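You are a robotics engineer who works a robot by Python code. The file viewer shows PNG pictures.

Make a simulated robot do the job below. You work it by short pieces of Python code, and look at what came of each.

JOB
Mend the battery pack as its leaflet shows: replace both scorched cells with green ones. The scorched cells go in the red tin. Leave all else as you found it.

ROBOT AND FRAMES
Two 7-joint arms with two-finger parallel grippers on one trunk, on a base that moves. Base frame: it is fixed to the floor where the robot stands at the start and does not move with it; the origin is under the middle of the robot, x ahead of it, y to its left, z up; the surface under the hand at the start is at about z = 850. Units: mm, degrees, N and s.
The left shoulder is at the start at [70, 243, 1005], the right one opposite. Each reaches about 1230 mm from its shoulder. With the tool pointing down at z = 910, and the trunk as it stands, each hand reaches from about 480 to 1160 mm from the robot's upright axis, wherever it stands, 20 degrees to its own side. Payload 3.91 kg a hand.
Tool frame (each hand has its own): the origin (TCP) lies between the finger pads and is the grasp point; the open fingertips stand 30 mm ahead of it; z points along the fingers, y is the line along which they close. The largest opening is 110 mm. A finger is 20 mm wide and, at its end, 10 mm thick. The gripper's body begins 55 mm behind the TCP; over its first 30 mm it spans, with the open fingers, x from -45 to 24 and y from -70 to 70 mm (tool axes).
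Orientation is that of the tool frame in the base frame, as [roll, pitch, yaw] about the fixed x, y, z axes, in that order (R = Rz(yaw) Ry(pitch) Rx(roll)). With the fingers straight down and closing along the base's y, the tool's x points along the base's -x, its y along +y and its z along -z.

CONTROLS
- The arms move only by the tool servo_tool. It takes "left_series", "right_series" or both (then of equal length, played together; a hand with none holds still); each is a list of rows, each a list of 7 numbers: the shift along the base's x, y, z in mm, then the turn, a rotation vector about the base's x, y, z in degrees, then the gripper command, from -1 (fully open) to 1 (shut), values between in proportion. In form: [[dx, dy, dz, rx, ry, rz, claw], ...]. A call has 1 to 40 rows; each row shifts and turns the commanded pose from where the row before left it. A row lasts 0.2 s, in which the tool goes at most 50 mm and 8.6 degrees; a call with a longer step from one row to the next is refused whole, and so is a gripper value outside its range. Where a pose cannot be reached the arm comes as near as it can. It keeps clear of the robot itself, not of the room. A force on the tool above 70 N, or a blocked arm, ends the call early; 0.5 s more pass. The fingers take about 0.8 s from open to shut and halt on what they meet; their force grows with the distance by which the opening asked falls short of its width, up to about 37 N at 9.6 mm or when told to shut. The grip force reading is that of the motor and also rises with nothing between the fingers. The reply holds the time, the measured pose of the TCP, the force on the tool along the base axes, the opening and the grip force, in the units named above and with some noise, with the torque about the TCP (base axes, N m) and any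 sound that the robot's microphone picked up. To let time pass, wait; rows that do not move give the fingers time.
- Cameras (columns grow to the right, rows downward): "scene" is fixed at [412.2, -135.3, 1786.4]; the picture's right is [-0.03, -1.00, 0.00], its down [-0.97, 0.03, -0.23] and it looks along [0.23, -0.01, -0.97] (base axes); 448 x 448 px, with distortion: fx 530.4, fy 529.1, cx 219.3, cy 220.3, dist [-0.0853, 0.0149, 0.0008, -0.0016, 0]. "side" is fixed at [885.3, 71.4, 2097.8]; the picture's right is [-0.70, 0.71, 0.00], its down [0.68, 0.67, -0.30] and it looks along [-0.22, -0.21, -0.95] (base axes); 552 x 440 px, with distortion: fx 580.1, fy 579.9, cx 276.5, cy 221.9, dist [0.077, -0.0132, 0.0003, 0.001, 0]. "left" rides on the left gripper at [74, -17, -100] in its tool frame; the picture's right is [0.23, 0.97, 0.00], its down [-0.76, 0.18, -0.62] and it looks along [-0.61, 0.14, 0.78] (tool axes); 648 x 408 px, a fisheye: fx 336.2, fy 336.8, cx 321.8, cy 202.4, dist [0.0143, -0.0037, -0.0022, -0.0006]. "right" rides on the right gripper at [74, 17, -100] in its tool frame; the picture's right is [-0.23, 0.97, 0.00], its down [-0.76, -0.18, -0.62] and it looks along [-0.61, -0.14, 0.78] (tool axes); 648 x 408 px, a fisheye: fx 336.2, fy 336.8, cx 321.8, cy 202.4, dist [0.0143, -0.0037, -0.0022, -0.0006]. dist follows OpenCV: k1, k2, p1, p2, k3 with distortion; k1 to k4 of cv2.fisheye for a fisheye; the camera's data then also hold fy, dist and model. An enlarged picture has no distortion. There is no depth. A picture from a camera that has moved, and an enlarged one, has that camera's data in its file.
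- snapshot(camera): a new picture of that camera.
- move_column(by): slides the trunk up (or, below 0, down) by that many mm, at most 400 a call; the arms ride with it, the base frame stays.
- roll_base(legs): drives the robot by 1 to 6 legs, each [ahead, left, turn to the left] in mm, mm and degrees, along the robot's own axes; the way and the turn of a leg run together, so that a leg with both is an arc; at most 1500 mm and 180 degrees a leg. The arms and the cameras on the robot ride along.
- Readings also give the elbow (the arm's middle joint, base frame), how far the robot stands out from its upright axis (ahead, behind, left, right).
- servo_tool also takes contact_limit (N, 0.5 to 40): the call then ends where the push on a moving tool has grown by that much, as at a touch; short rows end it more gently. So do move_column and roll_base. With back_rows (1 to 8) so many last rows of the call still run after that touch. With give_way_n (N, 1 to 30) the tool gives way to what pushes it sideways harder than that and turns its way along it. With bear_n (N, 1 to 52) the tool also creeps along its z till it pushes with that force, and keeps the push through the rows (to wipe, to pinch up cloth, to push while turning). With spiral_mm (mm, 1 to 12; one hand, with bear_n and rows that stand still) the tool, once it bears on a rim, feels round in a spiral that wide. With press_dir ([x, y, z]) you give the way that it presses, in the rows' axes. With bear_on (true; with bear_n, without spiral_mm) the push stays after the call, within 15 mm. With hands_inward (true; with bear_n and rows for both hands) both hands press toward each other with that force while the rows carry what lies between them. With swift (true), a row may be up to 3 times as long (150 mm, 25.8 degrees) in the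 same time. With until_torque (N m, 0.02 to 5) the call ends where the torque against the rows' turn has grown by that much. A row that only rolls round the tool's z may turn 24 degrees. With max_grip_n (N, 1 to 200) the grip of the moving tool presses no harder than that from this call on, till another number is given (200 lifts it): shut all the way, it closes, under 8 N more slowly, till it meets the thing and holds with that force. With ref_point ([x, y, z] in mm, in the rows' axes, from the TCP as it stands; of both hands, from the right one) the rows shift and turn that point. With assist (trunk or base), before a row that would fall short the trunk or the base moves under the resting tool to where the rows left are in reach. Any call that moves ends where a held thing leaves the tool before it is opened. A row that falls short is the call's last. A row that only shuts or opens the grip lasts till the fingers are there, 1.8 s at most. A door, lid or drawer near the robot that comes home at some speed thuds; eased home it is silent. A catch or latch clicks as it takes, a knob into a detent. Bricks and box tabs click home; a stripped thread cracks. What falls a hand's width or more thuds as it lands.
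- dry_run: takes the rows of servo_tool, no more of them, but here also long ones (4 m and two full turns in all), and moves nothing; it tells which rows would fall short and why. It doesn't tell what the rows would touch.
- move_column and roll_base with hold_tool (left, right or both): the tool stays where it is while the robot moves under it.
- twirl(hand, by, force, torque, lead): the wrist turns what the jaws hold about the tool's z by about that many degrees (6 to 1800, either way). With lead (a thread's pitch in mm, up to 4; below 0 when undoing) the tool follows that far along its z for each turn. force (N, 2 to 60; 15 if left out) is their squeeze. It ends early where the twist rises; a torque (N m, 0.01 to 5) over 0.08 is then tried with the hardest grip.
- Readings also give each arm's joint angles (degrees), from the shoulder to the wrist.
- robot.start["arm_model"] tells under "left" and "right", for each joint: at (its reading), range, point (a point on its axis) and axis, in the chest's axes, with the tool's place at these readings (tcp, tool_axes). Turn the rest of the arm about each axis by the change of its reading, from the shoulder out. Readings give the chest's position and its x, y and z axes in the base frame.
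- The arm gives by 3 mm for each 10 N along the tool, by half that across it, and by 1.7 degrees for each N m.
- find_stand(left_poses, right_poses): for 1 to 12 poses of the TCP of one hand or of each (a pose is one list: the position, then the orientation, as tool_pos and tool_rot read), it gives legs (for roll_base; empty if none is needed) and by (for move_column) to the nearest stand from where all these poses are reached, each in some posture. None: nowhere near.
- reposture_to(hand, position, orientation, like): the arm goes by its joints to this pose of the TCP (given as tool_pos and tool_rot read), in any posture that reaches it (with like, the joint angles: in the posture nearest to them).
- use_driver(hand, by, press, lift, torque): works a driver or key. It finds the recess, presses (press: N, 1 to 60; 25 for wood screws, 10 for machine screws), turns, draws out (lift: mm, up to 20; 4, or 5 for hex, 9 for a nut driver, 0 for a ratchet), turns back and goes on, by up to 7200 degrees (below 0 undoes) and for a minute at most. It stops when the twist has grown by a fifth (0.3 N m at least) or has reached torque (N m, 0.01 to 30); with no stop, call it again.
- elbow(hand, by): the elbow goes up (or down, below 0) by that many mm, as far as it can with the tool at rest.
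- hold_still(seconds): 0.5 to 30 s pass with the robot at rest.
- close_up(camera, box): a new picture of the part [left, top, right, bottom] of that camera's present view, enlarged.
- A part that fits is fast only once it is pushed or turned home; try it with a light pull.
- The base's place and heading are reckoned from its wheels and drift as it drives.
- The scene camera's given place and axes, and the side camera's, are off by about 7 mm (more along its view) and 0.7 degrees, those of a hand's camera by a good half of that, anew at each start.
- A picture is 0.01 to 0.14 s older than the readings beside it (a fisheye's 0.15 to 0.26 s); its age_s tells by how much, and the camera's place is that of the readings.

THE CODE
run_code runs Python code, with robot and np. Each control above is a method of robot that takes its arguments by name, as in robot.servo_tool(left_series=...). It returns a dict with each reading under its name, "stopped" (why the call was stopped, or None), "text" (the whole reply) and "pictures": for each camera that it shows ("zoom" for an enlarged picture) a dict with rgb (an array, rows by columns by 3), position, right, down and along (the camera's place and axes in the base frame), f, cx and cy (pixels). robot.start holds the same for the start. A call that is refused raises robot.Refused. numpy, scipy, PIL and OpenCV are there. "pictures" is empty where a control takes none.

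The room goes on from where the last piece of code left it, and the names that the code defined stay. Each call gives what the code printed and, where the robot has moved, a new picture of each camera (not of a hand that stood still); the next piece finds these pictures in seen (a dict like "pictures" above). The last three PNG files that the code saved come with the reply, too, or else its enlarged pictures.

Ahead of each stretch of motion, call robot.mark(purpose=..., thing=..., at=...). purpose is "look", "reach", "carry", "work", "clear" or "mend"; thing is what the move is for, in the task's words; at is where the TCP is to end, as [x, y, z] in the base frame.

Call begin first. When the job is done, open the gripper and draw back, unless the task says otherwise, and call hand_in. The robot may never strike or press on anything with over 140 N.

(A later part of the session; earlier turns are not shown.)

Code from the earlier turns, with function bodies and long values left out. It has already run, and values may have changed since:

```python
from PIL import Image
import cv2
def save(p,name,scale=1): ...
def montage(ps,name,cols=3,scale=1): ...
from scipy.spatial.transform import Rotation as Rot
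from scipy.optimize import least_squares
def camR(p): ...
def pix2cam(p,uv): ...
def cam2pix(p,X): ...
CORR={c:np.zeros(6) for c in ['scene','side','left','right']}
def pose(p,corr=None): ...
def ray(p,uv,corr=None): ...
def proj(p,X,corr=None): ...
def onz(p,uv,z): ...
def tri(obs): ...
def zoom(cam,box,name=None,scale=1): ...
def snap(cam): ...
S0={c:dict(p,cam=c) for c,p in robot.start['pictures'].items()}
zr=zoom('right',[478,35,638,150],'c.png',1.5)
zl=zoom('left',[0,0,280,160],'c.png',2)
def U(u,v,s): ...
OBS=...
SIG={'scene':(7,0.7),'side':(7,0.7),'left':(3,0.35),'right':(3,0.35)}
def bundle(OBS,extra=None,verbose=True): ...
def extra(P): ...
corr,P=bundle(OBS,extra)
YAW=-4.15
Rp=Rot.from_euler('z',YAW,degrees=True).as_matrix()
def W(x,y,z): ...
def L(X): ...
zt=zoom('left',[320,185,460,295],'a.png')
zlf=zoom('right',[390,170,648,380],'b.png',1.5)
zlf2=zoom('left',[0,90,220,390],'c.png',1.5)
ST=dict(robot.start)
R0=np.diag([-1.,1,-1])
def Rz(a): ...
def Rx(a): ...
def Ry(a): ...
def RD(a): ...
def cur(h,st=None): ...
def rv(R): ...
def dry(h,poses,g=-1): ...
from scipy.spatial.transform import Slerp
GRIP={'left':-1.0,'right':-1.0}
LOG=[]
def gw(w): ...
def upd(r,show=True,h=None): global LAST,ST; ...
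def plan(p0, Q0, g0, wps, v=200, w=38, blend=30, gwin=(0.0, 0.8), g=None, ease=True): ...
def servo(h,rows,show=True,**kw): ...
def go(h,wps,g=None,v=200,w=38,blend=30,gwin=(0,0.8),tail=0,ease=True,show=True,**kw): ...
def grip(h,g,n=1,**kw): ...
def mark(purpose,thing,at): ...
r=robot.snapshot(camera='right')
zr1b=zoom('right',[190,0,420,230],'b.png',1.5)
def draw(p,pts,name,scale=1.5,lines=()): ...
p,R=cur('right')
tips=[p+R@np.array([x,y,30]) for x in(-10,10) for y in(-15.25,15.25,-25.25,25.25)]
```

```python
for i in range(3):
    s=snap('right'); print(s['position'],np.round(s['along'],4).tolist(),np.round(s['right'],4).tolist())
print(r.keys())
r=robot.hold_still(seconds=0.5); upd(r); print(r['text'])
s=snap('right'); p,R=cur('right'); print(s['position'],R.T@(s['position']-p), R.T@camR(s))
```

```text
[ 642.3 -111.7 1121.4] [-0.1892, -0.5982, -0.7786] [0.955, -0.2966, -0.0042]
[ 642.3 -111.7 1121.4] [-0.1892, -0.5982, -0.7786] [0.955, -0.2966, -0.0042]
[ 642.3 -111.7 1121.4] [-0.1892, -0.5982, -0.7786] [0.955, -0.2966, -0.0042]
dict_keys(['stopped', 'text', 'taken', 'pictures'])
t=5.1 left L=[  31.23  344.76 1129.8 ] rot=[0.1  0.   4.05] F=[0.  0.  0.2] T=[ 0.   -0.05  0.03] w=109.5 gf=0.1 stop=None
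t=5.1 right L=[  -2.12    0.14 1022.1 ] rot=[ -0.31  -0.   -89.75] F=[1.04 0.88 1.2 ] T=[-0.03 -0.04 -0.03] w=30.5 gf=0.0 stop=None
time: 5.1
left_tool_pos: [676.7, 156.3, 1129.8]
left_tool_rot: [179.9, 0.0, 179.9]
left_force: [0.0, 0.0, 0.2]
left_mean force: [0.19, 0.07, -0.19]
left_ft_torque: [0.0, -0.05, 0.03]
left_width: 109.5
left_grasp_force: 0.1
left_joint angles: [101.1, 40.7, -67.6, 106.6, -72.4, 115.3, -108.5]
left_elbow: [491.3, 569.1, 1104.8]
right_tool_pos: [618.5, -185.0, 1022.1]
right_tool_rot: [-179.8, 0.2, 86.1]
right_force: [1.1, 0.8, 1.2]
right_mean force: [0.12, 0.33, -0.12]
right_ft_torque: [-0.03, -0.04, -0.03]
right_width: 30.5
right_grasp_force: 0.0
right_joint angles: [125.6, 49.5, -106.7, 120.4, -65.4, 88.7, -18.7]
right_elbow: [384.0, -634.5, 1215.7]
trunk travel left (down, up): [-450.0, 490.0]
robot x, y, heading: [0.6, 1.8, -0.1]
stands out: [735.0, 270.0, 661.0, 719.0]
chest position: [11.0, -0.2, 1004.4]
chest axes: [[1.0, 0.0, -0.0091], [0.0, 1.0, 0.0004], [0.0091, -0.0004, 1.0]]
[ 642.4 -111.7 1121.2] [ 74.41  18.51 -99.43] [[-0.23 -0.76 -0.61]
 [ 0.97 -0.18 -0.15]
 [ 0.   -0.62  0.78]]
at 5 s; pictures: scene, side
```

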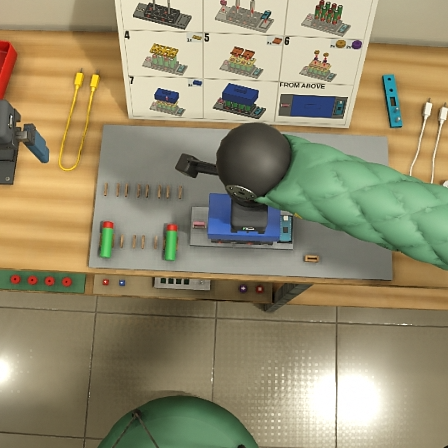

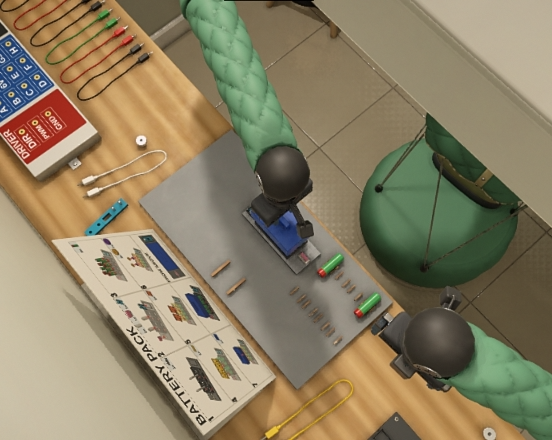

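```python
_zoom=zoom
def zoom(cam,box,name=None,scale=1):
    p=_zoom(cam,box,name,scale)
    if cam in('left','right'): p['tool']=cur(cam); p['w']=ST[cam+'_width']
    return p
zr1b['tool']=cur('right'); zr1b['w']=30.5
for z,h in ((zlf,'right'),(zr,'right'),(S0['right'],'right'),(zl,'left'),(zlf2,'left'),(zt,'left'),(S0['left'],'left')):
    z['tool']=cur(h,robot.start); z['w']=robot.start[h+'_width']
for z in (zr,zr1b,zl):
    p,R=z['tool']; print(R.T@(z['position']-p), rv(R.T@camR(z)))
OBS['cFL'].append((zr1b,U(709,67,1.5))); OBS['cNL'].append((zr1b,U(157,222,1.5))); OBS['cNR'].append((zr1b,U(437,925,1.5)))
OBS['cbNL'].append((zr1b,U(225,170,1.5))); OBS['cbFL'].append((zr1b,U(683,42,1.5)))
# finger corner observations: (picture, uv, sx, sy)
FING=[(zr1b,U(389,674,1.5),1,-1),(zr1b,U(436,800,1.5),-1,-1),(zr1b,U(650,616,1.5),1,1),
      (zlf,U(99,57,1.5),1,1),(zlf,U(101,136,1.5),-1,1),(S0['right'],(194.5,168.5),1,-1),(S0['right'],(210,198),-1,-1),
      (zlf2,U(889,151,1.5),1,-1),(zlf2,U(890,232,1.5),-1,-1),(S0['left'],(447,162),1,1),(zt,(480,112),-1,1)]
def bundle(OBS,extra=None,verbose=True,FING=(),show=None):
    cams=['scene','side','left','right']; names=list(OBS)
    X0=np.array([tri(OBS[n])[0] for n in names])
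    def res(v,pr=False):
        corr={c:v[6*i:6*i+6] for i,c in enumerate(cams)}; fg=v[24:27]; X=v[27:].reshape(-1,3); r=[]
        for c in cams:
            s=SIG[c]; r+=list(corr[c][:3]/(np.array([1,1,1.5])*s[0]*0.7))+list(corr[c][3:]/(s[1]*0.7))
        r+=[(fg[0]-10)/1.5,fg[1]/0.7,(fg[2]-30)/0.7]
        for p,uv,sx,sy in FING:
            t,R=p['tool']; e=proj(p,t+R@np.array([sx*fg[0],sy*(p['w']/2+fg[1]),fg[2]]),corr)[0]-uv
            r+=list(e/1.0)
            if pr: print('finger',e)
        for n,x in zip(names,X):
            for ob in OBS[n]:
                p,uv=ob[:2]; sg=ob[2] if len(ob)>2 else (1.0 if 'model' not in p else 0.8)
                r+=list((proj(p,x,corr)[0]-uv)/sg)
        if extra: r+=list(extra(dict(zip(names,X))))
        return np.array(r)
    v0=np.r_[np.concatenate([CORR[c] for c in cams]),10,0,30,X0.ravel()]
    s=least_squares(res,v0,loss='soft_l1',max_nfev=40)
    corr={c:s.x[6*i:6*i+6] for i,c in enumerate(cams)}; P=dict(zip(names,s.x[27:].reshape(-1,3)))
    if verbose:
        for c in cams: print(c,corr[c])
        print('finger',s.x[24:27]); res(s.x,True)
        for n in (show or names): print(n,L(P[n]),np.array([np.linalg.norm(proj(o[0],P[n],corr)[0]-o[1]) for o in OBS[n]]))
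    return corr,P
corr,P=bundle(OBS,extra,FING=FING)
```

```text
[ 75.57  18.8  -98.97] [-27.35 -34.52  98.72]
[ 74.4   18.41 -99.63] [-27.32 -34.73  98.91]
[  71.87  -18.75 -101.63] [-32.48 -25.75  73.72]
scene [ 4.14 -1.   -1.7   0.11 -0.14  0.1 ]
side [-5.19 -0.43  6.25  0.11  0.09 -0.08]
left [ 1.07 -2.22  0.31  0.07 -0.15  0.16]
right [ 2.65 -0.19 -0.48  0.5  -0.06  0.4 ]
finger [ 9.64  1.24 29.85]
finger [-0.21 -0.29]
finger [ 0.01 -0.67]
finger [ 1.82 -0.71]
finger [-0.61  4.36]
finger [-0.92  3.45]
finger [-0.15  2.92]
finger [0.52 4.51]
finger [ 0.66 -0.2 ]
finger [ 0.29 -1.36]
finger [-2.35  0.27]
finger [0.11 0.29]
cFL [ 31.75  58.66 960.67] [0.98 0.66 0.85 0.43 0.67]
cFR [ 31.15 -56.62 960.75] [0.83 1.09 0.97 0.71]
cNL [-35.35  58.74 960.38] [0.25 0.62 1.45 0.65 0.67]
cNR [-35.85 -56.72 960.6 ] [1.91 0.07 0.79 0.44]
cbNL [-35.61  58.97 922.59] [0.63 1.91 0.7  0.75 0.39]
cbFL [ 31.85  58.59 922.64] [0.87 0.11 0.25]
bFL [ 33.23  92.37 867.62] [0.37 0.57 0.36]
bFR [ 32.69 -90.2  867.69] [0.37 0.32 0.76]
bNL [-37.54  92.56 867.51] [1.47 0.55 0.99 0.63]
bNR [-38.28 -90.48 867.72] [0.58 0.4  0.93 0.43]
mFL [189.   270.05 859.53] [1.63 0.46 0.62 1.11]
mNL [-82.42 270.46 859.31] [0.63 0.1  0.52]
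mFR [ 186.8  -268.7   859.23] [0.89 1.45 0.32 0.97]
mNR [ -83.96 -267.53  859.41] [0.38 2.79 0.72]
r1n [123.21  26.55 866.84] [0.14 0.89 0.43 0.23]
r1f [171.85  26.59 869.04] [0.53 0.48 0.51 0.85]
r2n [122.92 -25.74 866.99] [0.82 0.9  0.17]
r2f [171.82 -25.57 868.83] [0.25 0.43 0.45]
at 5 s; pictures: none, as the robot has not moved
```

```python
TTC={}
for h,z in (('right',zr1b),('left',zl)):
    p,R=z['tool']; TTC[h]=(R.T@(z['position']-p),R.T@camR(z))
MODE='A'
def toolpose(p):
    if MODE=='B': return p['tool']
    t,Q=TTC[p['cam']]; R=camR(p)@Q.T; return np.array(p['position'])-R@t,R
def pose(p,corr=None):
    c=(corr or CORR)[p['cam']]
    if MODE=='B' and p['cam'] in TTC:
        t,Q=TTC[p['cam']]; tp,tR=p['tool']; R=tR@Q; o=tp+tR@t
    else:
        if '_R' not in p: p['_R']=camR(p)
        R=p['_R']; o=np.array(p['position'],float)
    return o+R@c[:3], R@Rot.from_rotvec(np.radians(c[3:])).as_matrix()
def bundle(OBS,extra=None,verbose=True,FING=(),show=None):
    cams=['scene','side','left','right']; names=list(OBS)
    X0=np.array([tri(OBS[n])[0] for n in names])
    # group by picture for speed
    G={}
    for i,n in enumerate(names):
        for ob in OBS[n]:
            g=G.setdefault(id(ob[0]),[ob[0],[],[],[]]); g[1].append(i); g[2].append(ob[1]); g[3].append(ob[2] if len(ob)>2 else (1.0 if 'model' not in ob[0] else 0.8))
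    G=[(g[0],np.array(g[1]),np.array(g[2],float),np.array(g[3])[:,None]) for g in G.values()]
    FT=[toolpose(f[0]) for f in FING]
    def res(v,pr=False):
        corr={c:v[6*i:6*i+6] for i,c in enumerate(cams)}; fg=v[24:27]; X=v[27:].reshape(-1,3); r=[]
        for c in cams:
            s=SIG[c]; r+=list(corr[c][:3]/(np.array([1,1,1.5])*s[0]*0.7))+list(corr[c][3:]/(s[1]*0.7))
        r+=[(fg[0]-10)/1.5,fg[1]/0.7,(fg[2]-30)/0.7]
        for (p,uv,sx,sy),(t,R) in zip(FING,FT):
            e=proj(p,t+R@np.array([sx*fg[0],sy*(p['w']/2+fg[1]),fg[2]]),corr)[0]-uv
            r+=list(e/1.0)
            if pr: print(e,end=' ')
        for p,idx,uv,sg in G: r+=list(((proj(p,X[idx],corr)-uv)/sg).ravel())
        if extra: r+=list(extra(dict(zip(names,X))))
        return np.array(r)
    v0=np.r_[np.concatenate([CORR[c] for c in cams]),10,0,30,X0.ravel()]
    s=least_squares(res,v0,loss='soft_l1',max_nfev=40)
    corr={c:s.x[6*i:6*i+6] for i,c in enumerate(cams)}; P=dict(zip(names,s.x[27:].reshape(-1,3)))
    if verbose:
        print('cost',s.cost)
        for c in cams: print(c,corr[c])
        print('finger',s.x[24:27]); res(s.x,True); print()
        for n in (show or names): print(n,L(P[n]),np.array([np.linalg.norm(proj(o[0],P[n],corr)[0]-o[1]) for o in OBS[n]]))
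    return corr,P
for MODE in 'BA':
    corr,P=bundle(OBS,extra,FING=FING,show=['cFL','cFR','cNL','cNR','bNL','mNL'])
```

```text
cost 32.94743922488405
scene [ 3.28 -2.12 -1.92  0.04 -0.1  -0.  ]
side [-4.27  0.8   6.15  0.15  0.05 -0.18]
left [ 0.9  -2.05  0.59  0.14 -0.1   0.14]
right [ 2.29  0.29 -0.73  0.76  0.19  0.13]
finger [ 9.68  1.14 29.9 ]
[-0.47 -0.06] [-0.8   0.05] [0.29 0.77] [ 0.04 -0.05] [-0.4 -0.4] [ 0.72 -0.58] [1.26 1.4 ] [ 0.91 -0.59] [ 0.46 -1.42] [-2.3   0.13] [-0.08  0.48] 
cFL [ 31.79  59.19 960.68] [1.17 0.84 0.28 0.81 0.77]
cFR [ 31.48 -56.35 960.74] [0.66 1.2  0.45 0.51]
cNL [-35.32  58.98 960.52] [0.4  0.66 1.57 0.86 1.42]
cNR [-35.3  -56.46 960.55] [1.7  0.56 0.83 0.49]
bNL [-37.64  92.83 867.6 ] [1.49 0.58 0.75 0.42]
mNL [-82.71 270.54 859.12] [0.64 0.16 0.59]
cost 33.83237534630212
scene [ 3.56 -0.77 -1.76  0.13 -0.11  0.08]
side [-4.29 -0.29  6.25  0.11  0.05 -0.08]
left [ 1.11 -2.25  0.54  0.05 -0.17  0.15]
right [ 2.86 -0.69 -0.86  0.36 -0.08  0.36]
finger [ 9.7   1.13 29.83]
[-0.4   0.31] [-0.08  0.07] [0.13 0.43] [ 0.21 -0.84] [ 0.   -1.14] [ 1.01 -0.16] [1.81 1.63] [ 0.8 -0.5] [ 0.43 -1.28] [-2.25  0.07] [0.02 0.45] 
cFL [ 31.89  58.86 960.74] [1.14 0.78 1.25 0.48 0.83]
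cFR [ 31.27 -56.45 960.81] [0.95 1.04 1.15 0.67]
cNL [-35.23  58.88 960.36] [0.23 0.55 1.13 0.58 0.58]
cNR [-35.74 -56.68 960.69] [2.09 0.14 1.05 0.64]
bNL [-37.36  92.59 867.41] [1.47 0.54 0.91 0.59]
mNL [-82.21 270.49 859.49] [0.79 0.1  0.6 ]
at 5 s; pictures: none, as the robot has not moved
```

```python
MODE='B'
corr,P=bundle(OBS,extra,FING=FING,verbose=False); CORR.update(corr)
C0=np.mean([P[n] for n in ['cFL','cFR','cNL','cNR']],0); C0[2]=0; YAW=-4.2; Rp=Rz(YAW); print(C0)
mark('reach','battery pack cover',W(0,0,993))
r=go('right',[(W(0,0,993),RD(-90))],g=gw(22),v=80)
r=grip('right',1.0,max_grip_n=25)
COVER_GRIP=cur('right')
zg=zoom('right',[200,20,440,260],'a.png',1.5)
mark('carry','battery pack cover',W(0,0,1045))
r=go('right',[(cur('right')[0]+[0,0,8],None)],v=25,contact_limit=8,tail=2)
```

```text
[ 618.87 -183.83    0.  ]
t=6.6 right L=[ -0.29  -1.1  993.9 ] rot=[ -0.08  -0.24 -90.4 ] F=[-0.09 -0.11  0.  ] T=[-0.02  0.01  0.03] w=22.0 gf=0.1 stop=None
    ["right joints allow a turn about the tool's z of: [200.0, -160.0]"]
t=7.4 right L=[  0.02  -1.18 994.  ] rot=[ -0.    -0.16 -90.4 ] F=[2.86 0.61 1.7 ] T=[ 0.   -0.06  0.01] w=11.0 gf=22.2 stop=None
    ["right joints allow a turn about the tool's z of: [200.0, -160.0]"]
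t=8.6 right L=[ -0.44  -0.41 995.6 ] rot=[ -0.    -0.31 -90.4 ] F=[0.6  0.04 1.6 ] T=[-0.03 -0.03 -0.03] w=11.2 gf=22.1 stop=stopped in row 3 (right hand): the force on the tool changed by as much as was asked; the commanded pose now lies on the row's line, as far along as the tool got
    ["right joints allow a turn about the tool's z of: [200.0, -160.0]", 'heard: pop', "stopped in row 3 (right hand): the force on the tool changed by as much as was asked; the commanded pose now lies on the row's line, as far along as the tool got"]
at 9 s; pictures: scene, right, side, a.png
```

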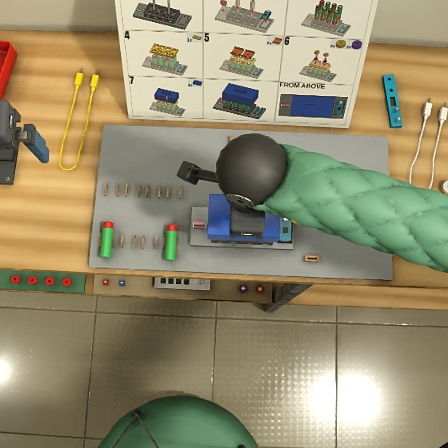

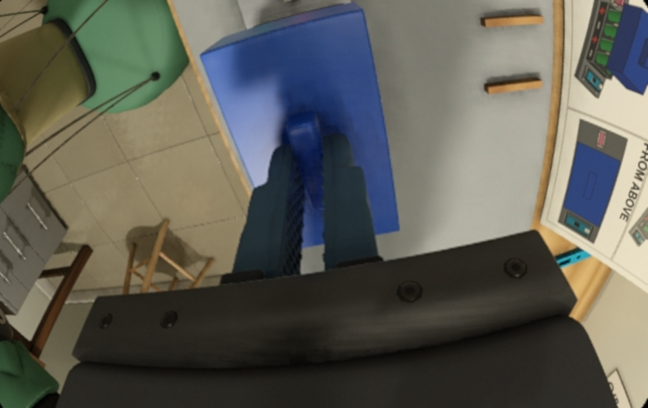

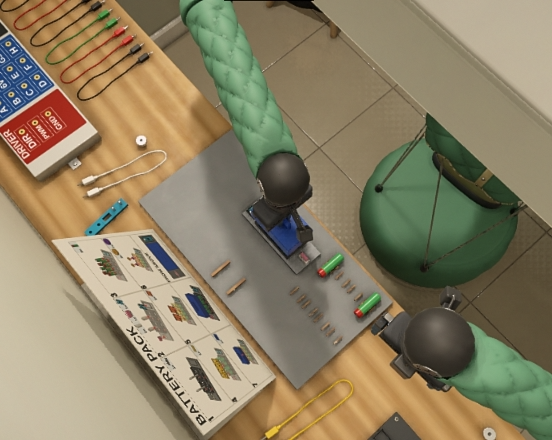

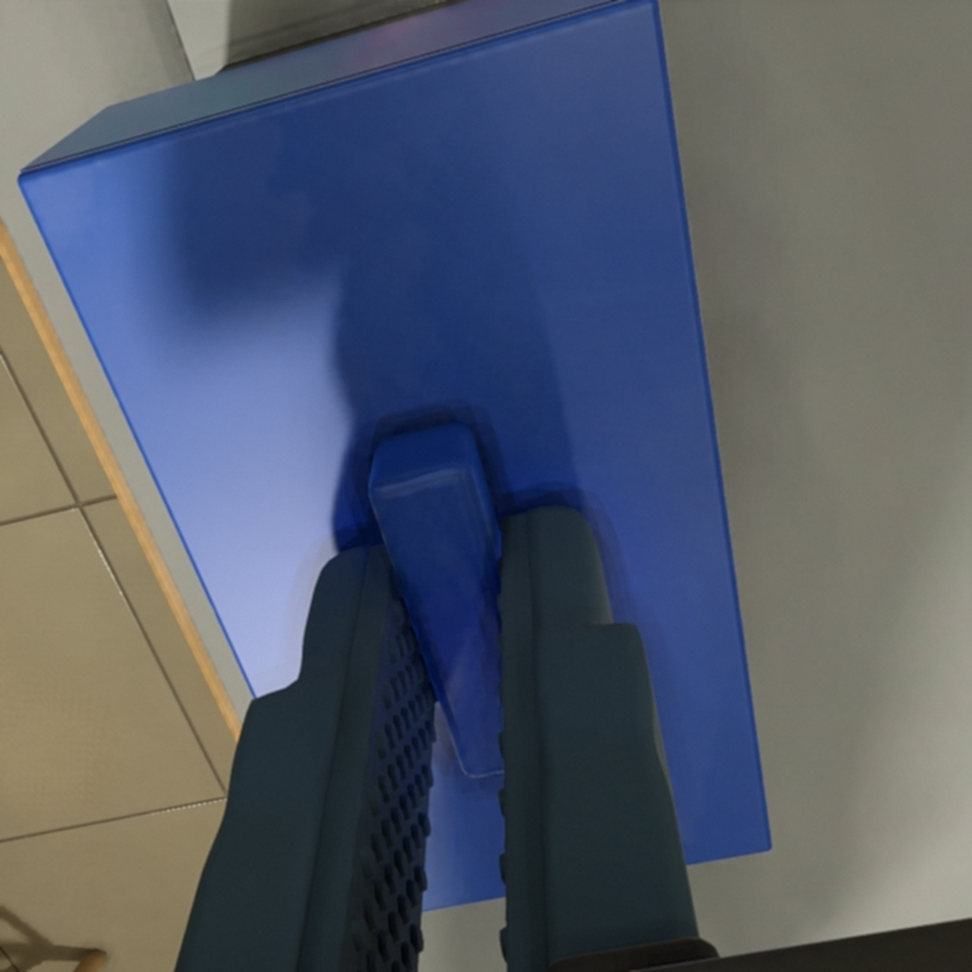

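```python
COVER_DN=(145,-200)
mark('carry','battery pack cover',W(*COVER_DN,931))
p0=cur('right')[0]
r=go('right',[(p0+[0,0,62],None),(W(*COVER_DN,1040),RD(-90)),(W(*COVER_DN,942),None)],v=170,blend=[16,50],contact_limit=None) if False else go('right',[(p0+[0,0,62],None),(W(*COVER_DN,1040),RD(-90)),(W(*COVER_DN,942),None)],v=150,blend=[16,50])
r=go('right',[(W(*COVER_DN,924),None)],v=15,ease=False,contact_limit=3)
za=zoom('scene',[195,180,295,270],'a.png',2)
zb_=zoom('side',[242,180,332,270],'b.png',2)
```

```text
t=12.7 right L=[ 144.06 -198.56  940.6 ] rot=[  0.16   0.47 -89.8 ] F=[-0.23  0.38 -0.4 ] T=[-0.02 -0.01  0.01] w=11.2 gf=21.8 stop=None
    ["right joints allow a turn about the tool's z of: [220.0, -120.0]"]
t=14.3 right L=[ 144.98 -200.09  931.5 ] rot=[  0.16   0.47 -89.8 ] F=[ 0.12 -0.29  0.1 ] T=[-0.03 -0.07  0.05] w=11.2 gf=22.0 stop=stopped in row 5 (right hand): the force on the tool changed by as much as was asked; the commanded pose now lies on the row's line, as far along as the tool got
    ["right joints allow a turn about the tool's z of: [220.0, -120.0]", "stopped in row 5 (right hand): the force on the tool changed by as much as was asked; the commanded pose now lies on the row's line, as far along as the tool got"]
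at 14 s; pictures: scene, right, side, a.png, b.png
```

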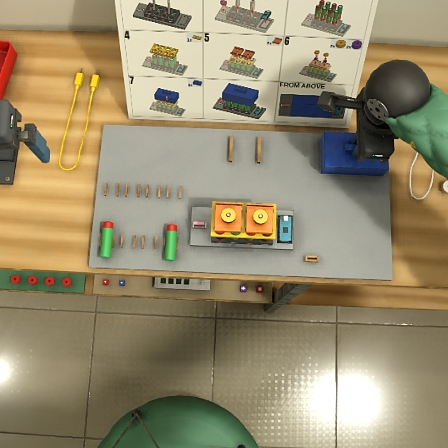

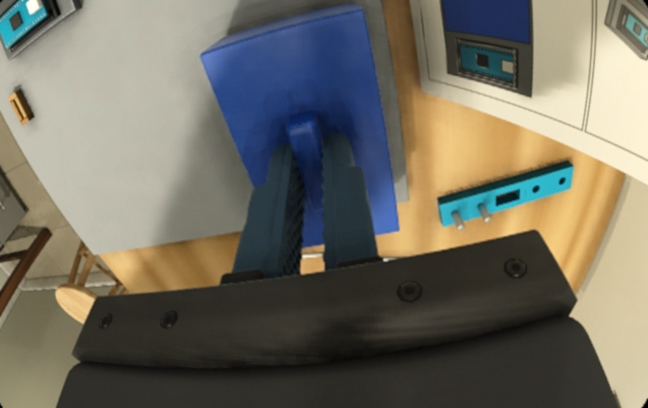

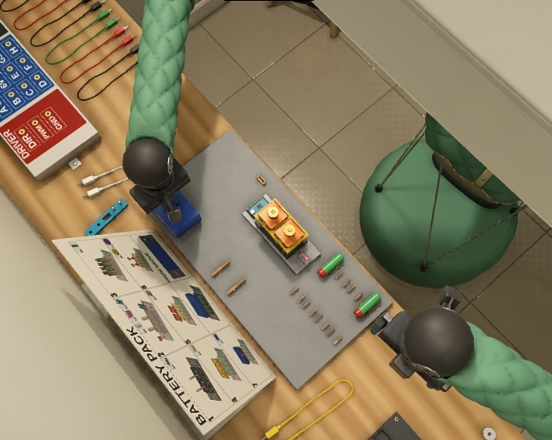

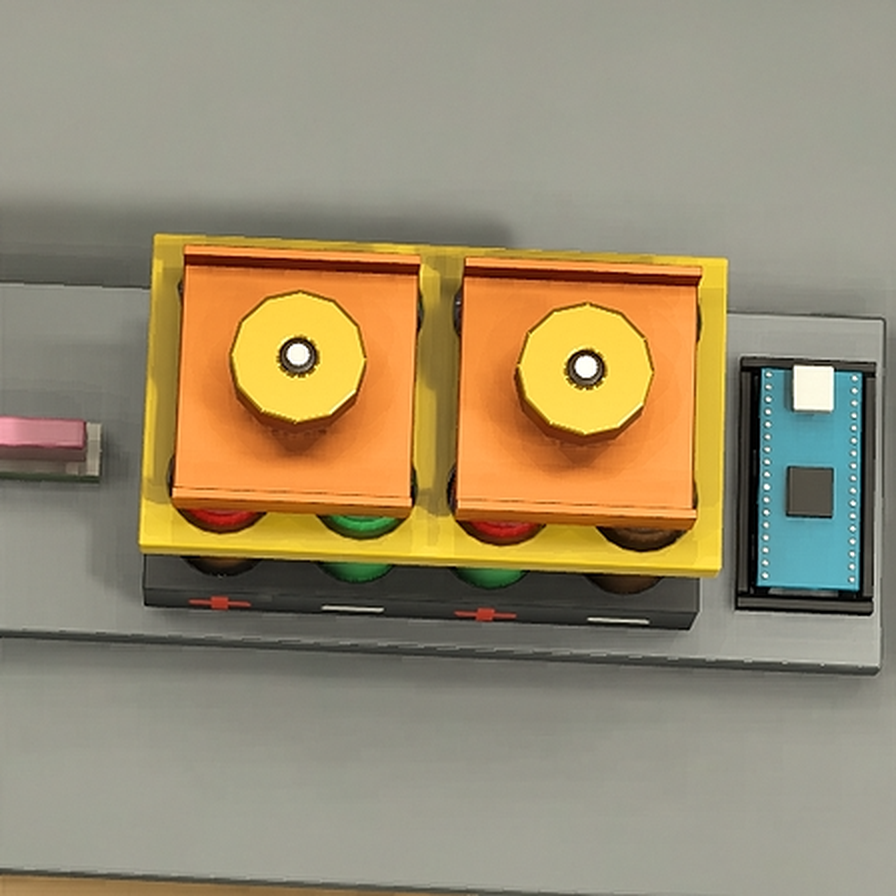

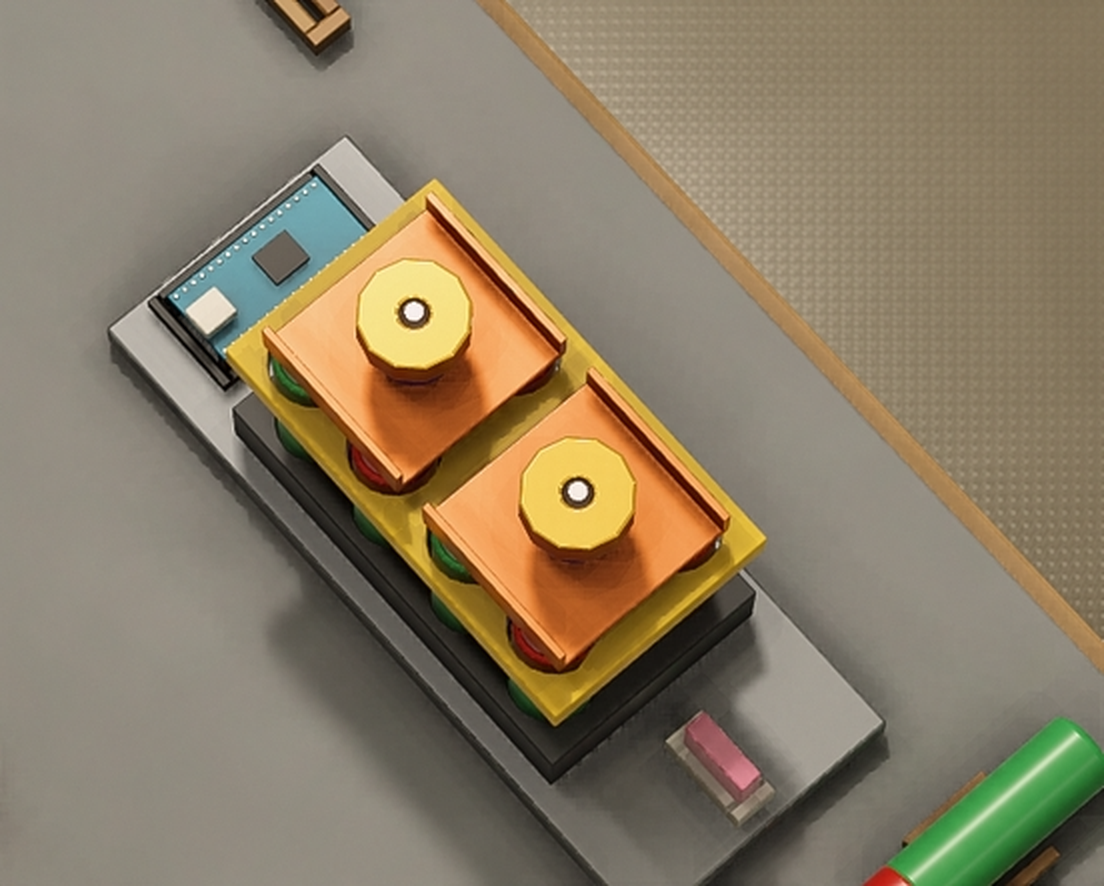

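```python
COVER_SET=cur('right')
zl3=zoom('left',[0,0,110,70],'c.png',2)
for nm,o in {'rodL':[(za,U(298,355,2)),(zb_,U(577,491,2))],'rodR':[(za,U(587,367,2)),(zb_,U(413,313,2))],
 'yFL':[(za,U(155,235,2)),(zb_,U(556,721,2))],'yFR':[(za,U(728,258,2)),(zb_,U(226,350,2))],'yNL':[(za,U(140,546,2)),(zb_,U(767,539,2))],'yNR':[(za,U(722,570,2)),(zb_,U(436,180,2))],
 'cuL_FL':[(za,U(186,246,2)),(zb_,U(560,662,2))],'cuL_FR':[(za,U(420,256,2)),(zb_,U(424,510,2))],'cuL_NL':[(za,U(173,496,2)),(zb_,U(730,517,2))],'cuL_NR':[(za,U(412,506,2)),(zb_,U(594,367,2))],
 'cuR_FL':[(za,U(466,257,2)),(zb_,U(397,482,2))],'cuR_FR':[(za,U(702,267,2)),(zb_,U(262,333,2))],'cuR_NL':[(za,U(457,508,2)),(zb_,U(567,340,2))],'cuR_NR':[(za,U(696,518,2)),(zb_,U(432,193,2))]}.items():
    X,e=tri(o); print(nm,L(X),e)
print(L(onz(za,[U(231,356,2),U(366,358,2),U(516,371,2),U(654,371,2)],953)))
```

```text
rodL [ -0.15  25.89 958.04] [0.08 0.08]
rodR [ -0.01 -26.27 957.31] [0.03 0.03]
yFL [ 29.8   53.93 926.3 ] [0.27 0.27]
yFR [ 29.48 -54.03 928.01] [0.22 0.22]
yNL [-30.33  53.68 927.62] [0.02 0.02]
yNR [-30.25 -54.1  927.33] [0.2 0.2]
cuL_FL [ 23.7   47.71 941.61] [0.31 0.31]
cuL_FR [ 23.55   4.26 942.09] [0.2 0.2]
cuL_NL [-23.95  47.76 942.91] [0.12 0.12]
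cuL_NR [-24.1    4.18 943.46] [0.2 0.2]
cuR_FL [ 23.78  -4.22 941.81] [0.24 0.24]
cuR_FR [ 23.8  -48.01 941.75] [0.12 0.12]
cuR_NL [-23.94  -4.15 942.83] [0.1 0.1]
cuR_NR [-23.95 -47.84 943.08] [0.01 0.01]
[[  0.37  38.1  953.  ]
 [  1.04  13.57 953.  ]
 [ -0.22 -13.72 953.  ]
 [  0.85 -38.76 953.  ]]
at 14 s; pictures: c.png
```

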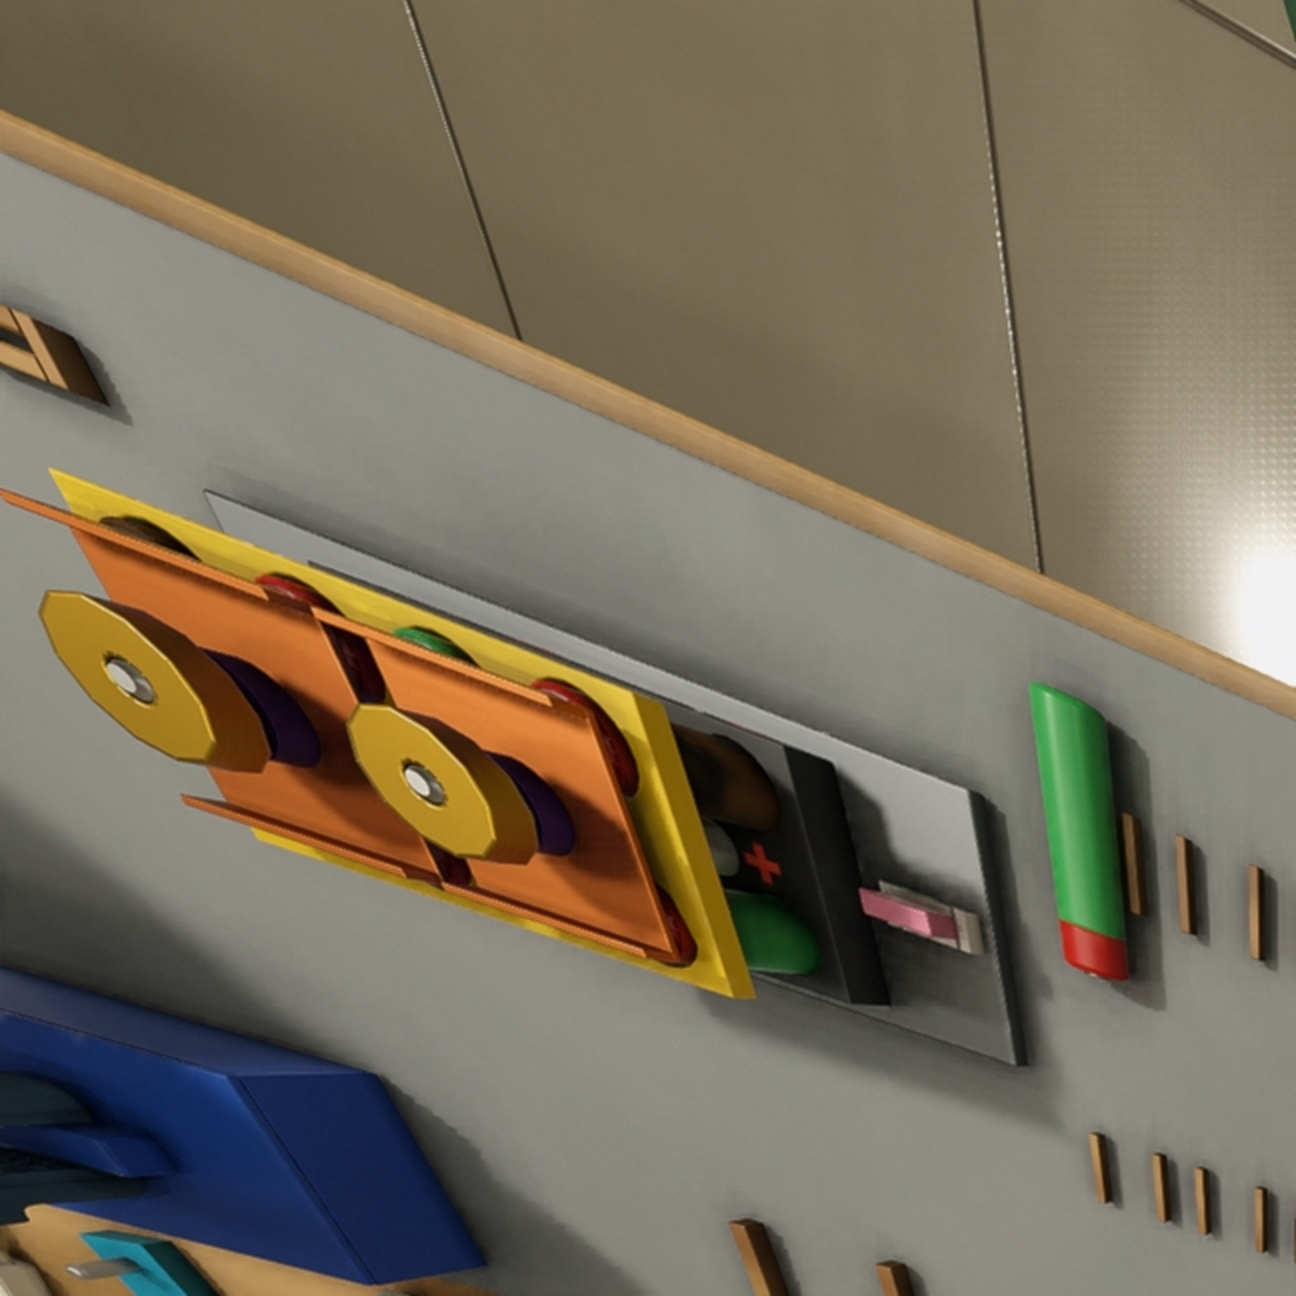

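```python
mark('clear','battery pack cover',W(*COVER_DN,960))
r=grip('right',gw(24))
mark('reach','right nut',W(0,-26,977))
p0=cur('right')[0]
r=go('right',[(p0+[0,0,45],None),(W(30,-60,1020),RD(-90)),(W(0,-26,1000),RD(-90))],g=gw(36),gwin=(0.25,0.8),v=180,blend=[20,40])
zn=zoom('right',[220,20,400,200],'a.png',1.8)
```

```text
t=14.9 right L=[ 144.6  -201.82  933.1 ] rot=[  0.16   0.47 -89.8 ] F=[0.48 0.34 0.8 ] T=[ 0.02 -0.01  0.  ] w=24.1 gf=0.1 stop=None
    ["right joints allow a turn about the tool's z of: [220.0, -120.0]"]
t=17.5 right L=[ -0.41 -23.97 997.5 ] rot=[  0.08  -0.08 -89.9 ] F=[-0.58 -0.24 -0.2 ] T=[0.   0.   0.02] w=35.7 gf=0.0 stop=None
    ["right joints allow a turn about the tool's z of: [200.0, -150.0]"]
at 18 s; pictures: scene, right, side, a.png
```

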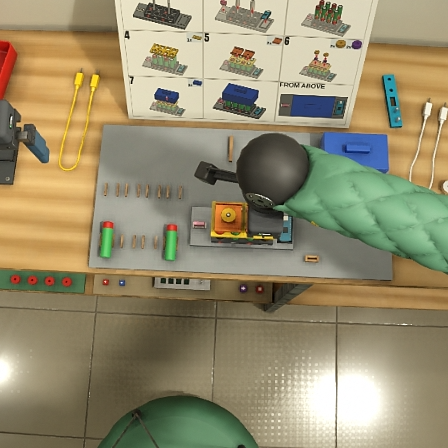

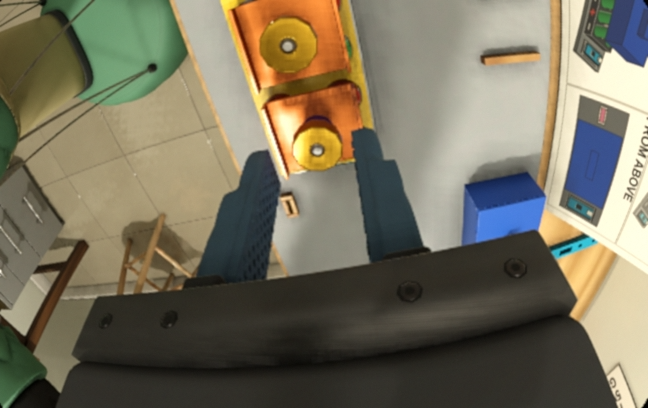

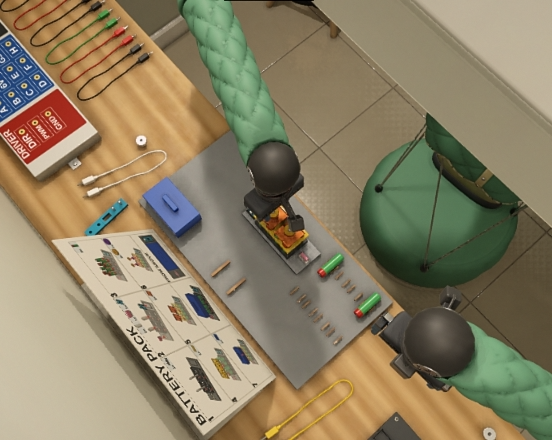

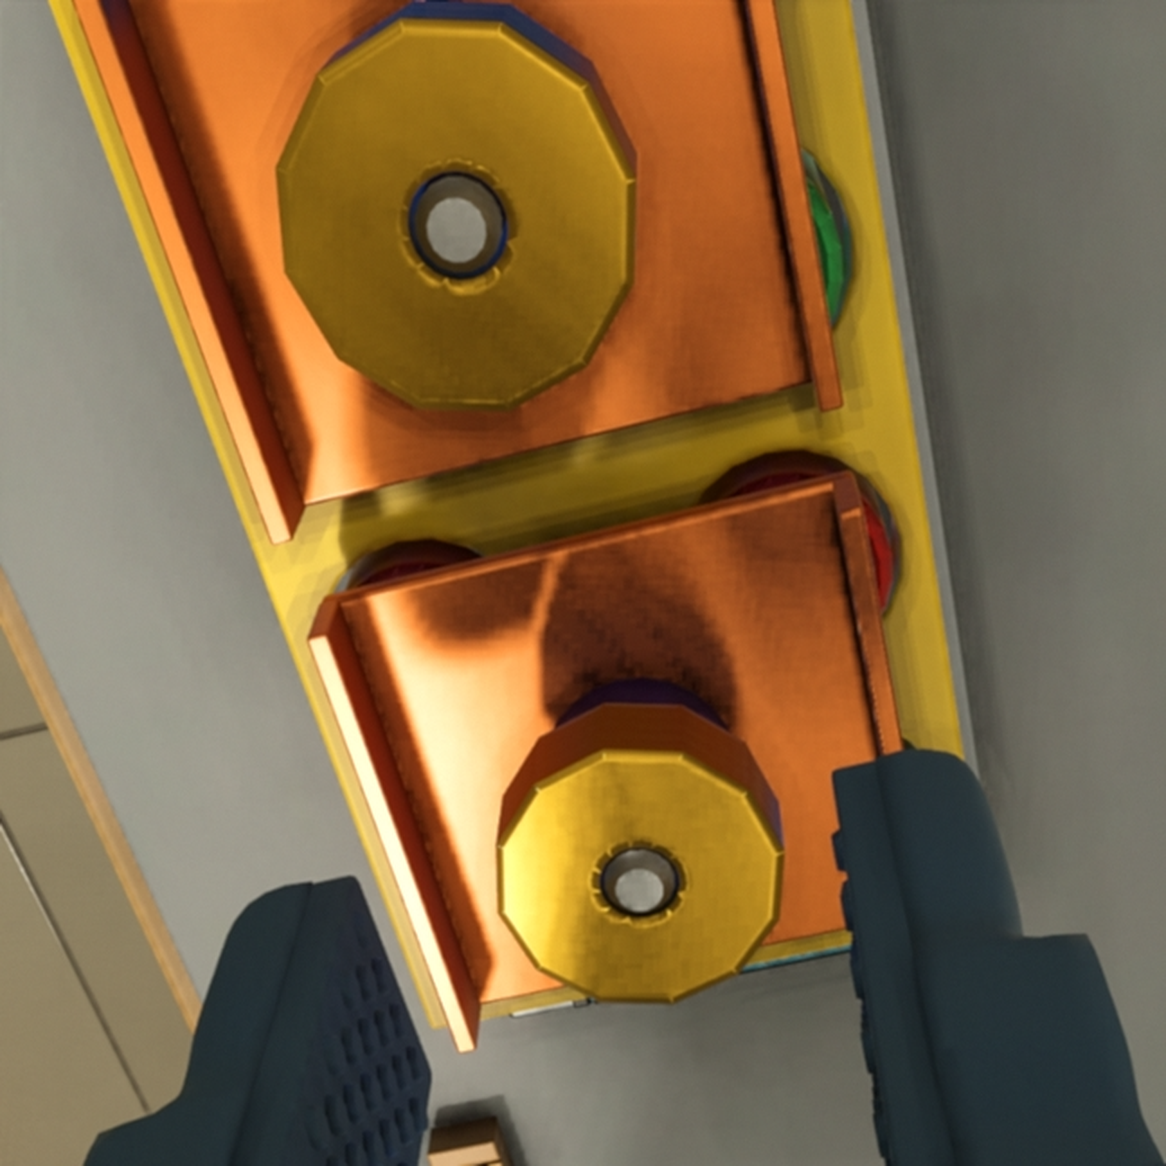

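```python
OBS.update({'rodL':[(za,U(298,355,2)),(zb_,U(577,491,2)),(zl3,U(417,781,2)),(zn,U(456,231,1.8))],
 'rodR':[(za,U(587,367,2)),(zb_,U(413,313,2)),(zl3,U(120,676,2)),(zn,U(639,890,1.8))],
 'yFL':[(za,U(155,235,2)),(zb_,U(556,721,2)),(zl3,U(733,996,2))],'yNL':[(za,U(140,546,2)),(zb_,U(767,539,2)),(zl3,U(634,691,2))],
 'yNR':[(za,U(722,570,2)),(zb_,U(436,180,2)),(zl3,U(50,468,2)),(zn,U(431,1028,1.8))],
 'cuL_FR':[(za,U(420,256,2)),(zb_,U(424,510,2)),(zn,U(843,406,1.8))],'cuL_NR':[(za,U(412,506,2)),(zb_,U(594,367,2)),(zn,U(274,544,1.8))],
 'cuR_FL':[(za,U(466,257,2)),(zb_,U(397,482,2)),(zn,U(864,511,1.8))],'cuR_NL':[(za,U(457,508,2)),(zb_,U(567,340,2)),(zn,U(309,640,1.8))],'cuR_NR':[(za,U(696,518,2)),(zb_,U(432,193,2)),(zn,U(459,1052,1.8))]})
zg['tool']=COVER_GRIP
OBS['cFL'].append((zg,U(657,0,1.5),3)); OBS['cNL'].append((zg,U(19,176,1.5))); OBS['cFR'].append((zg,U(772,849,1.5))); OBS['cbNL'].append((zg,U(106,106,1.5)))
FING+= [(zn,U(355,877,1.8),1,-1),(zn,U(432,1083,1.8),-1,-1),(zn,U(835,771,1.8),1,1)]
corr,P=bundle(OBS,extra,FING=FING,show=['cFL','cFR','cNL','cNR','bNL','mNL','rodL','rodR','yFL','yNL','yNR','cuL_FR','cuL_NR','cuR_FL','cuR_NL','cuR_NR'])
CORR.update(corr)
vR=[(600,752),(683,754),(750,793),(783,853),(779,916),(738,972),(672,1002),(598,1000),(536,968),(499,910),(498,847),(533,789)]
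vL=[(403,19),(503,24),(589,86),(635,181),(633,278),(586,360),(510,408),(417,405),(336,356),(285,271),(277,173),(319,76)]
for z in (953,955,957):
    for v in (vR,vL):
        X=L(onz(zn,[U(*u,1.8) for u in v],z)); c=X.mean(0); print(z,c,np.linalg.norm(X-c,axis=1).mean(), (np.degrees(np.arctan2(X[:,1]-c[1],X[:,0]-c[0]))%30).mean())
def height_below(p,uv,xy):
    o,d=ray(p,uv); d=d[0]; t=np.dot(xy[:2]-o[:2],d[:2])/np.dot(d[:2],d[:2]); return o[2]+t*d[2]
Xv=onz(zn,U(600,752,1.8),955); print('nut bottom',height_below(zn,U(604,704,1.8),Xv))
```

```text
Traceback (most recent call last):
  File "code21", line 11, in <module>
    corr,P=bundle(OBS,extra,FING=FING,show=['cFL','cFR','cNL','cNR','bNL','mNL','rodL','rodR','yFL','yNL','yNR','cuL_FR','cuL_NR','cuR_FL','cuR_NL','cuR_NR'])
           ~~~~~~^^^^^^^^^^^^^^^^^^^^^^^^^^^^^^^^^^^^^^^^^^^^^^^^^^^^^^^^^^^^^^^^^^^^^^^^^^^^^^^^^^^^^^^^^^^^^^^^^^^^^^^^^^^^^^^^^^^^^^^^^^^^^^^^^^^^^^^^^^^^^
  File "code16", line 19, in bundle
    X0=np.array([tri(OBS[n])[0] for n in names])
                 ~~~^^^^^^^^
  File "code5", line 49, in tri
    for p,uv in obs:
        ^^^^
ValueError: too many values to unpack (expected 2)
at 18 s; pictures: none, as the robot has not moved
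```

```python
_tri=tri
def tri(obs): return _tri([o[:2] for o in obs])
corr,P=bundle(OBS,extra,FING=FING,show=['cFL','cFR','cNL','cNR','bNL','mNL','rodL','rodR','yFL','yNL','yNR','cuL_FR','cuL_NR','cuR_FL','cuR_NL','cuR_NR'])
CORR.update(corr)
vR=[(600,752),(683,754),(750,793),(783,853),(779,916),(738,972),(672,1002),(598,1000),(536,968),(499,910),(498,847),(533,789)]
vL=[(403,19),(503,24),(589,86),(635,181),(633,278),(586,360),(510,408),(417,405),(336,356),(285,271),(277,173),(319,76)]
for z in (953,955,957):
    for v in (vR,vL):
        X=L(onz(zn,[U(*u,1.8) for u in v],z)); c=X.mean(0); print(z,c,np.linalg.norm(X-c,axis=1).mean(), (np.degrees(np.arctan2(X[:,1]-c[1],X[:,0]-c[0]))%30).round())
def height_below(p,uv,xy):
    o,d=ray(p,uv); d=d[0]; t=np.dot(xy[:2]-o[:2],d[:2])/np.dot(d[:2],d[:2]); return o[2]+t*d[2]
Xv=onz(zn,U(600,752,1.8),955); print('nut bottom',height_below(zn,U(604,704,1.8),Xv))
```

```text
cost 57.33125395656315
scene [ 3.35 -1.61 -1.78  0.1  -0.12 -0.06]
side [-3.81 -1.8   5.84  0.01  0.01 -0.22]
left [ 0.59 -2.17  0.68  0.06 -0.03  0.12]
right [ 2.32  0.07 -1.17  0.65  0.16  0.13]
finger [ 9.84  1.09 29.87]
[ 0.13 -0.76] [0.21 0.44] [0.04 0.27] [-0.3  -0.26] [-0.71  0.07] [ 1.1  -0.92] [1.87 1.48] [ 1.24 -1.45] [ 0.72 -1.32] [-1.99 -0.29] [-0.13  0.9 ] [-0.99  0.4 ] [-0.73 -1.17] [0.72 1.22] 
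cFL [ 33.76  57.94 960.59] [0.74 0.81 0.09 1.07 1.16 7.26]
cFR [ 34.09 -57.49 960.65] [0.61 0.86 1.06 0.74 1.38]
cNL [-33.23  57.58 960.56] [0.8  0.74 1.32 2.9  3.72 0.97]
cNR [-33.3  -57.87 960.66] [2.42 0.5  0.81 0.86]
bNL [-35.32  91.66 867.17] [1.51 0.52 0.72 0.3 ]
mNL [-80.69 269.27 858.72] [0.68 0.19 0.65]
rodL [  0.46  26.04 958.01] [0.56 0.5  0.73 0.47]
rodR [  0.43 -25.93 957.94] [0.51 0.73 1.62 2.29]
yFL [ 30.04  53.93 927.71] [0.27 1.75 0.51]
yNL [-29.82  53.77 927.18] [0.16 0.23 0.16]
yNR [-29.59 -53.92 927.08] [0.67 0.2  0.81 2.18]
cuL_FR [ 24.24   4.25 942.28] [0.44 0.8  0.34]
cuL_NR [-23.28   4.14 942.07] [0.18 1.43 0.32]
cuR_FL [ 24.48  -4.25 942.29] [0.59 1.03 0.41]
cuR_NL [-23.23  -4.21 942.23] [0.29 0.67 0.3 ]
cuR_NR [-23.27 -47.8  941.94] [0.27 0.89 0.21]
953 [  0.06 -27.55 953.  ] 12.533504101227559 [ 1. 30. 29. 30.  2.  1.  0. 29. 30. 29.  1.  2.]
953 [  0.06  25.48 953.  ] 12.595562125595663 [29. 29. 29. 29.  1.  1.  1. 29. 29. 30.  2.  0.]
955 [  0.34 -26.47 955.  ] 12.360760129855095 [ 1. 30. 29. 30.  2.  1.  0. 29. 30. 29.  1.  2.]
955 [  0.33  25.82 955.  ] 12.421962834793112 [29. 29. 29. 29.  1.  1.  1. 29. 29. 30.  2.  0.]
957 [  0.61 -25.4  957.  ] 12.18801615848263 [ 1. 30. 29. 30.  2.  1.  0. 29. 30. 29.  1.  2.]
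957 [  0.61  26.17 957.  ] 12.248363543990576 [29. 29. 29. 29.  1.  1.  1. 29. 29. 30.  2.  0.]
nut bottom 945.6657540579433
at 18 s; pictures: none, as the robot has not moved
```

```python
RX=0.4
mark('reach','right nut',W(RX,-26,977))
r=go('right',[(W(RX,-26,977),RD(-105))],g=gw(32),v=60,w=30,tail=1)
zn2=zoom('right',[220,20,400,200],'a.png',1.5)
p,R=cur('right'); e=W(RX,-26,977)-p; print(e)
```

```text
t=18.8 right L=[  1.42 -25.64 978.3 ] rot=[  -0.51   -0.1  -105.2 ] F=[ 0.48  0.34 -0.3 ] T=[ 0.04  0.   -0.01] w=31.5 gf=0.0 stop=None
    ["right joints allow a turn about the tool's z of: [190.0, -170.0]"]
[-1.04 -0.29 -1.3 ]
at 19 s; pictures: scene, right, side, a.png
```

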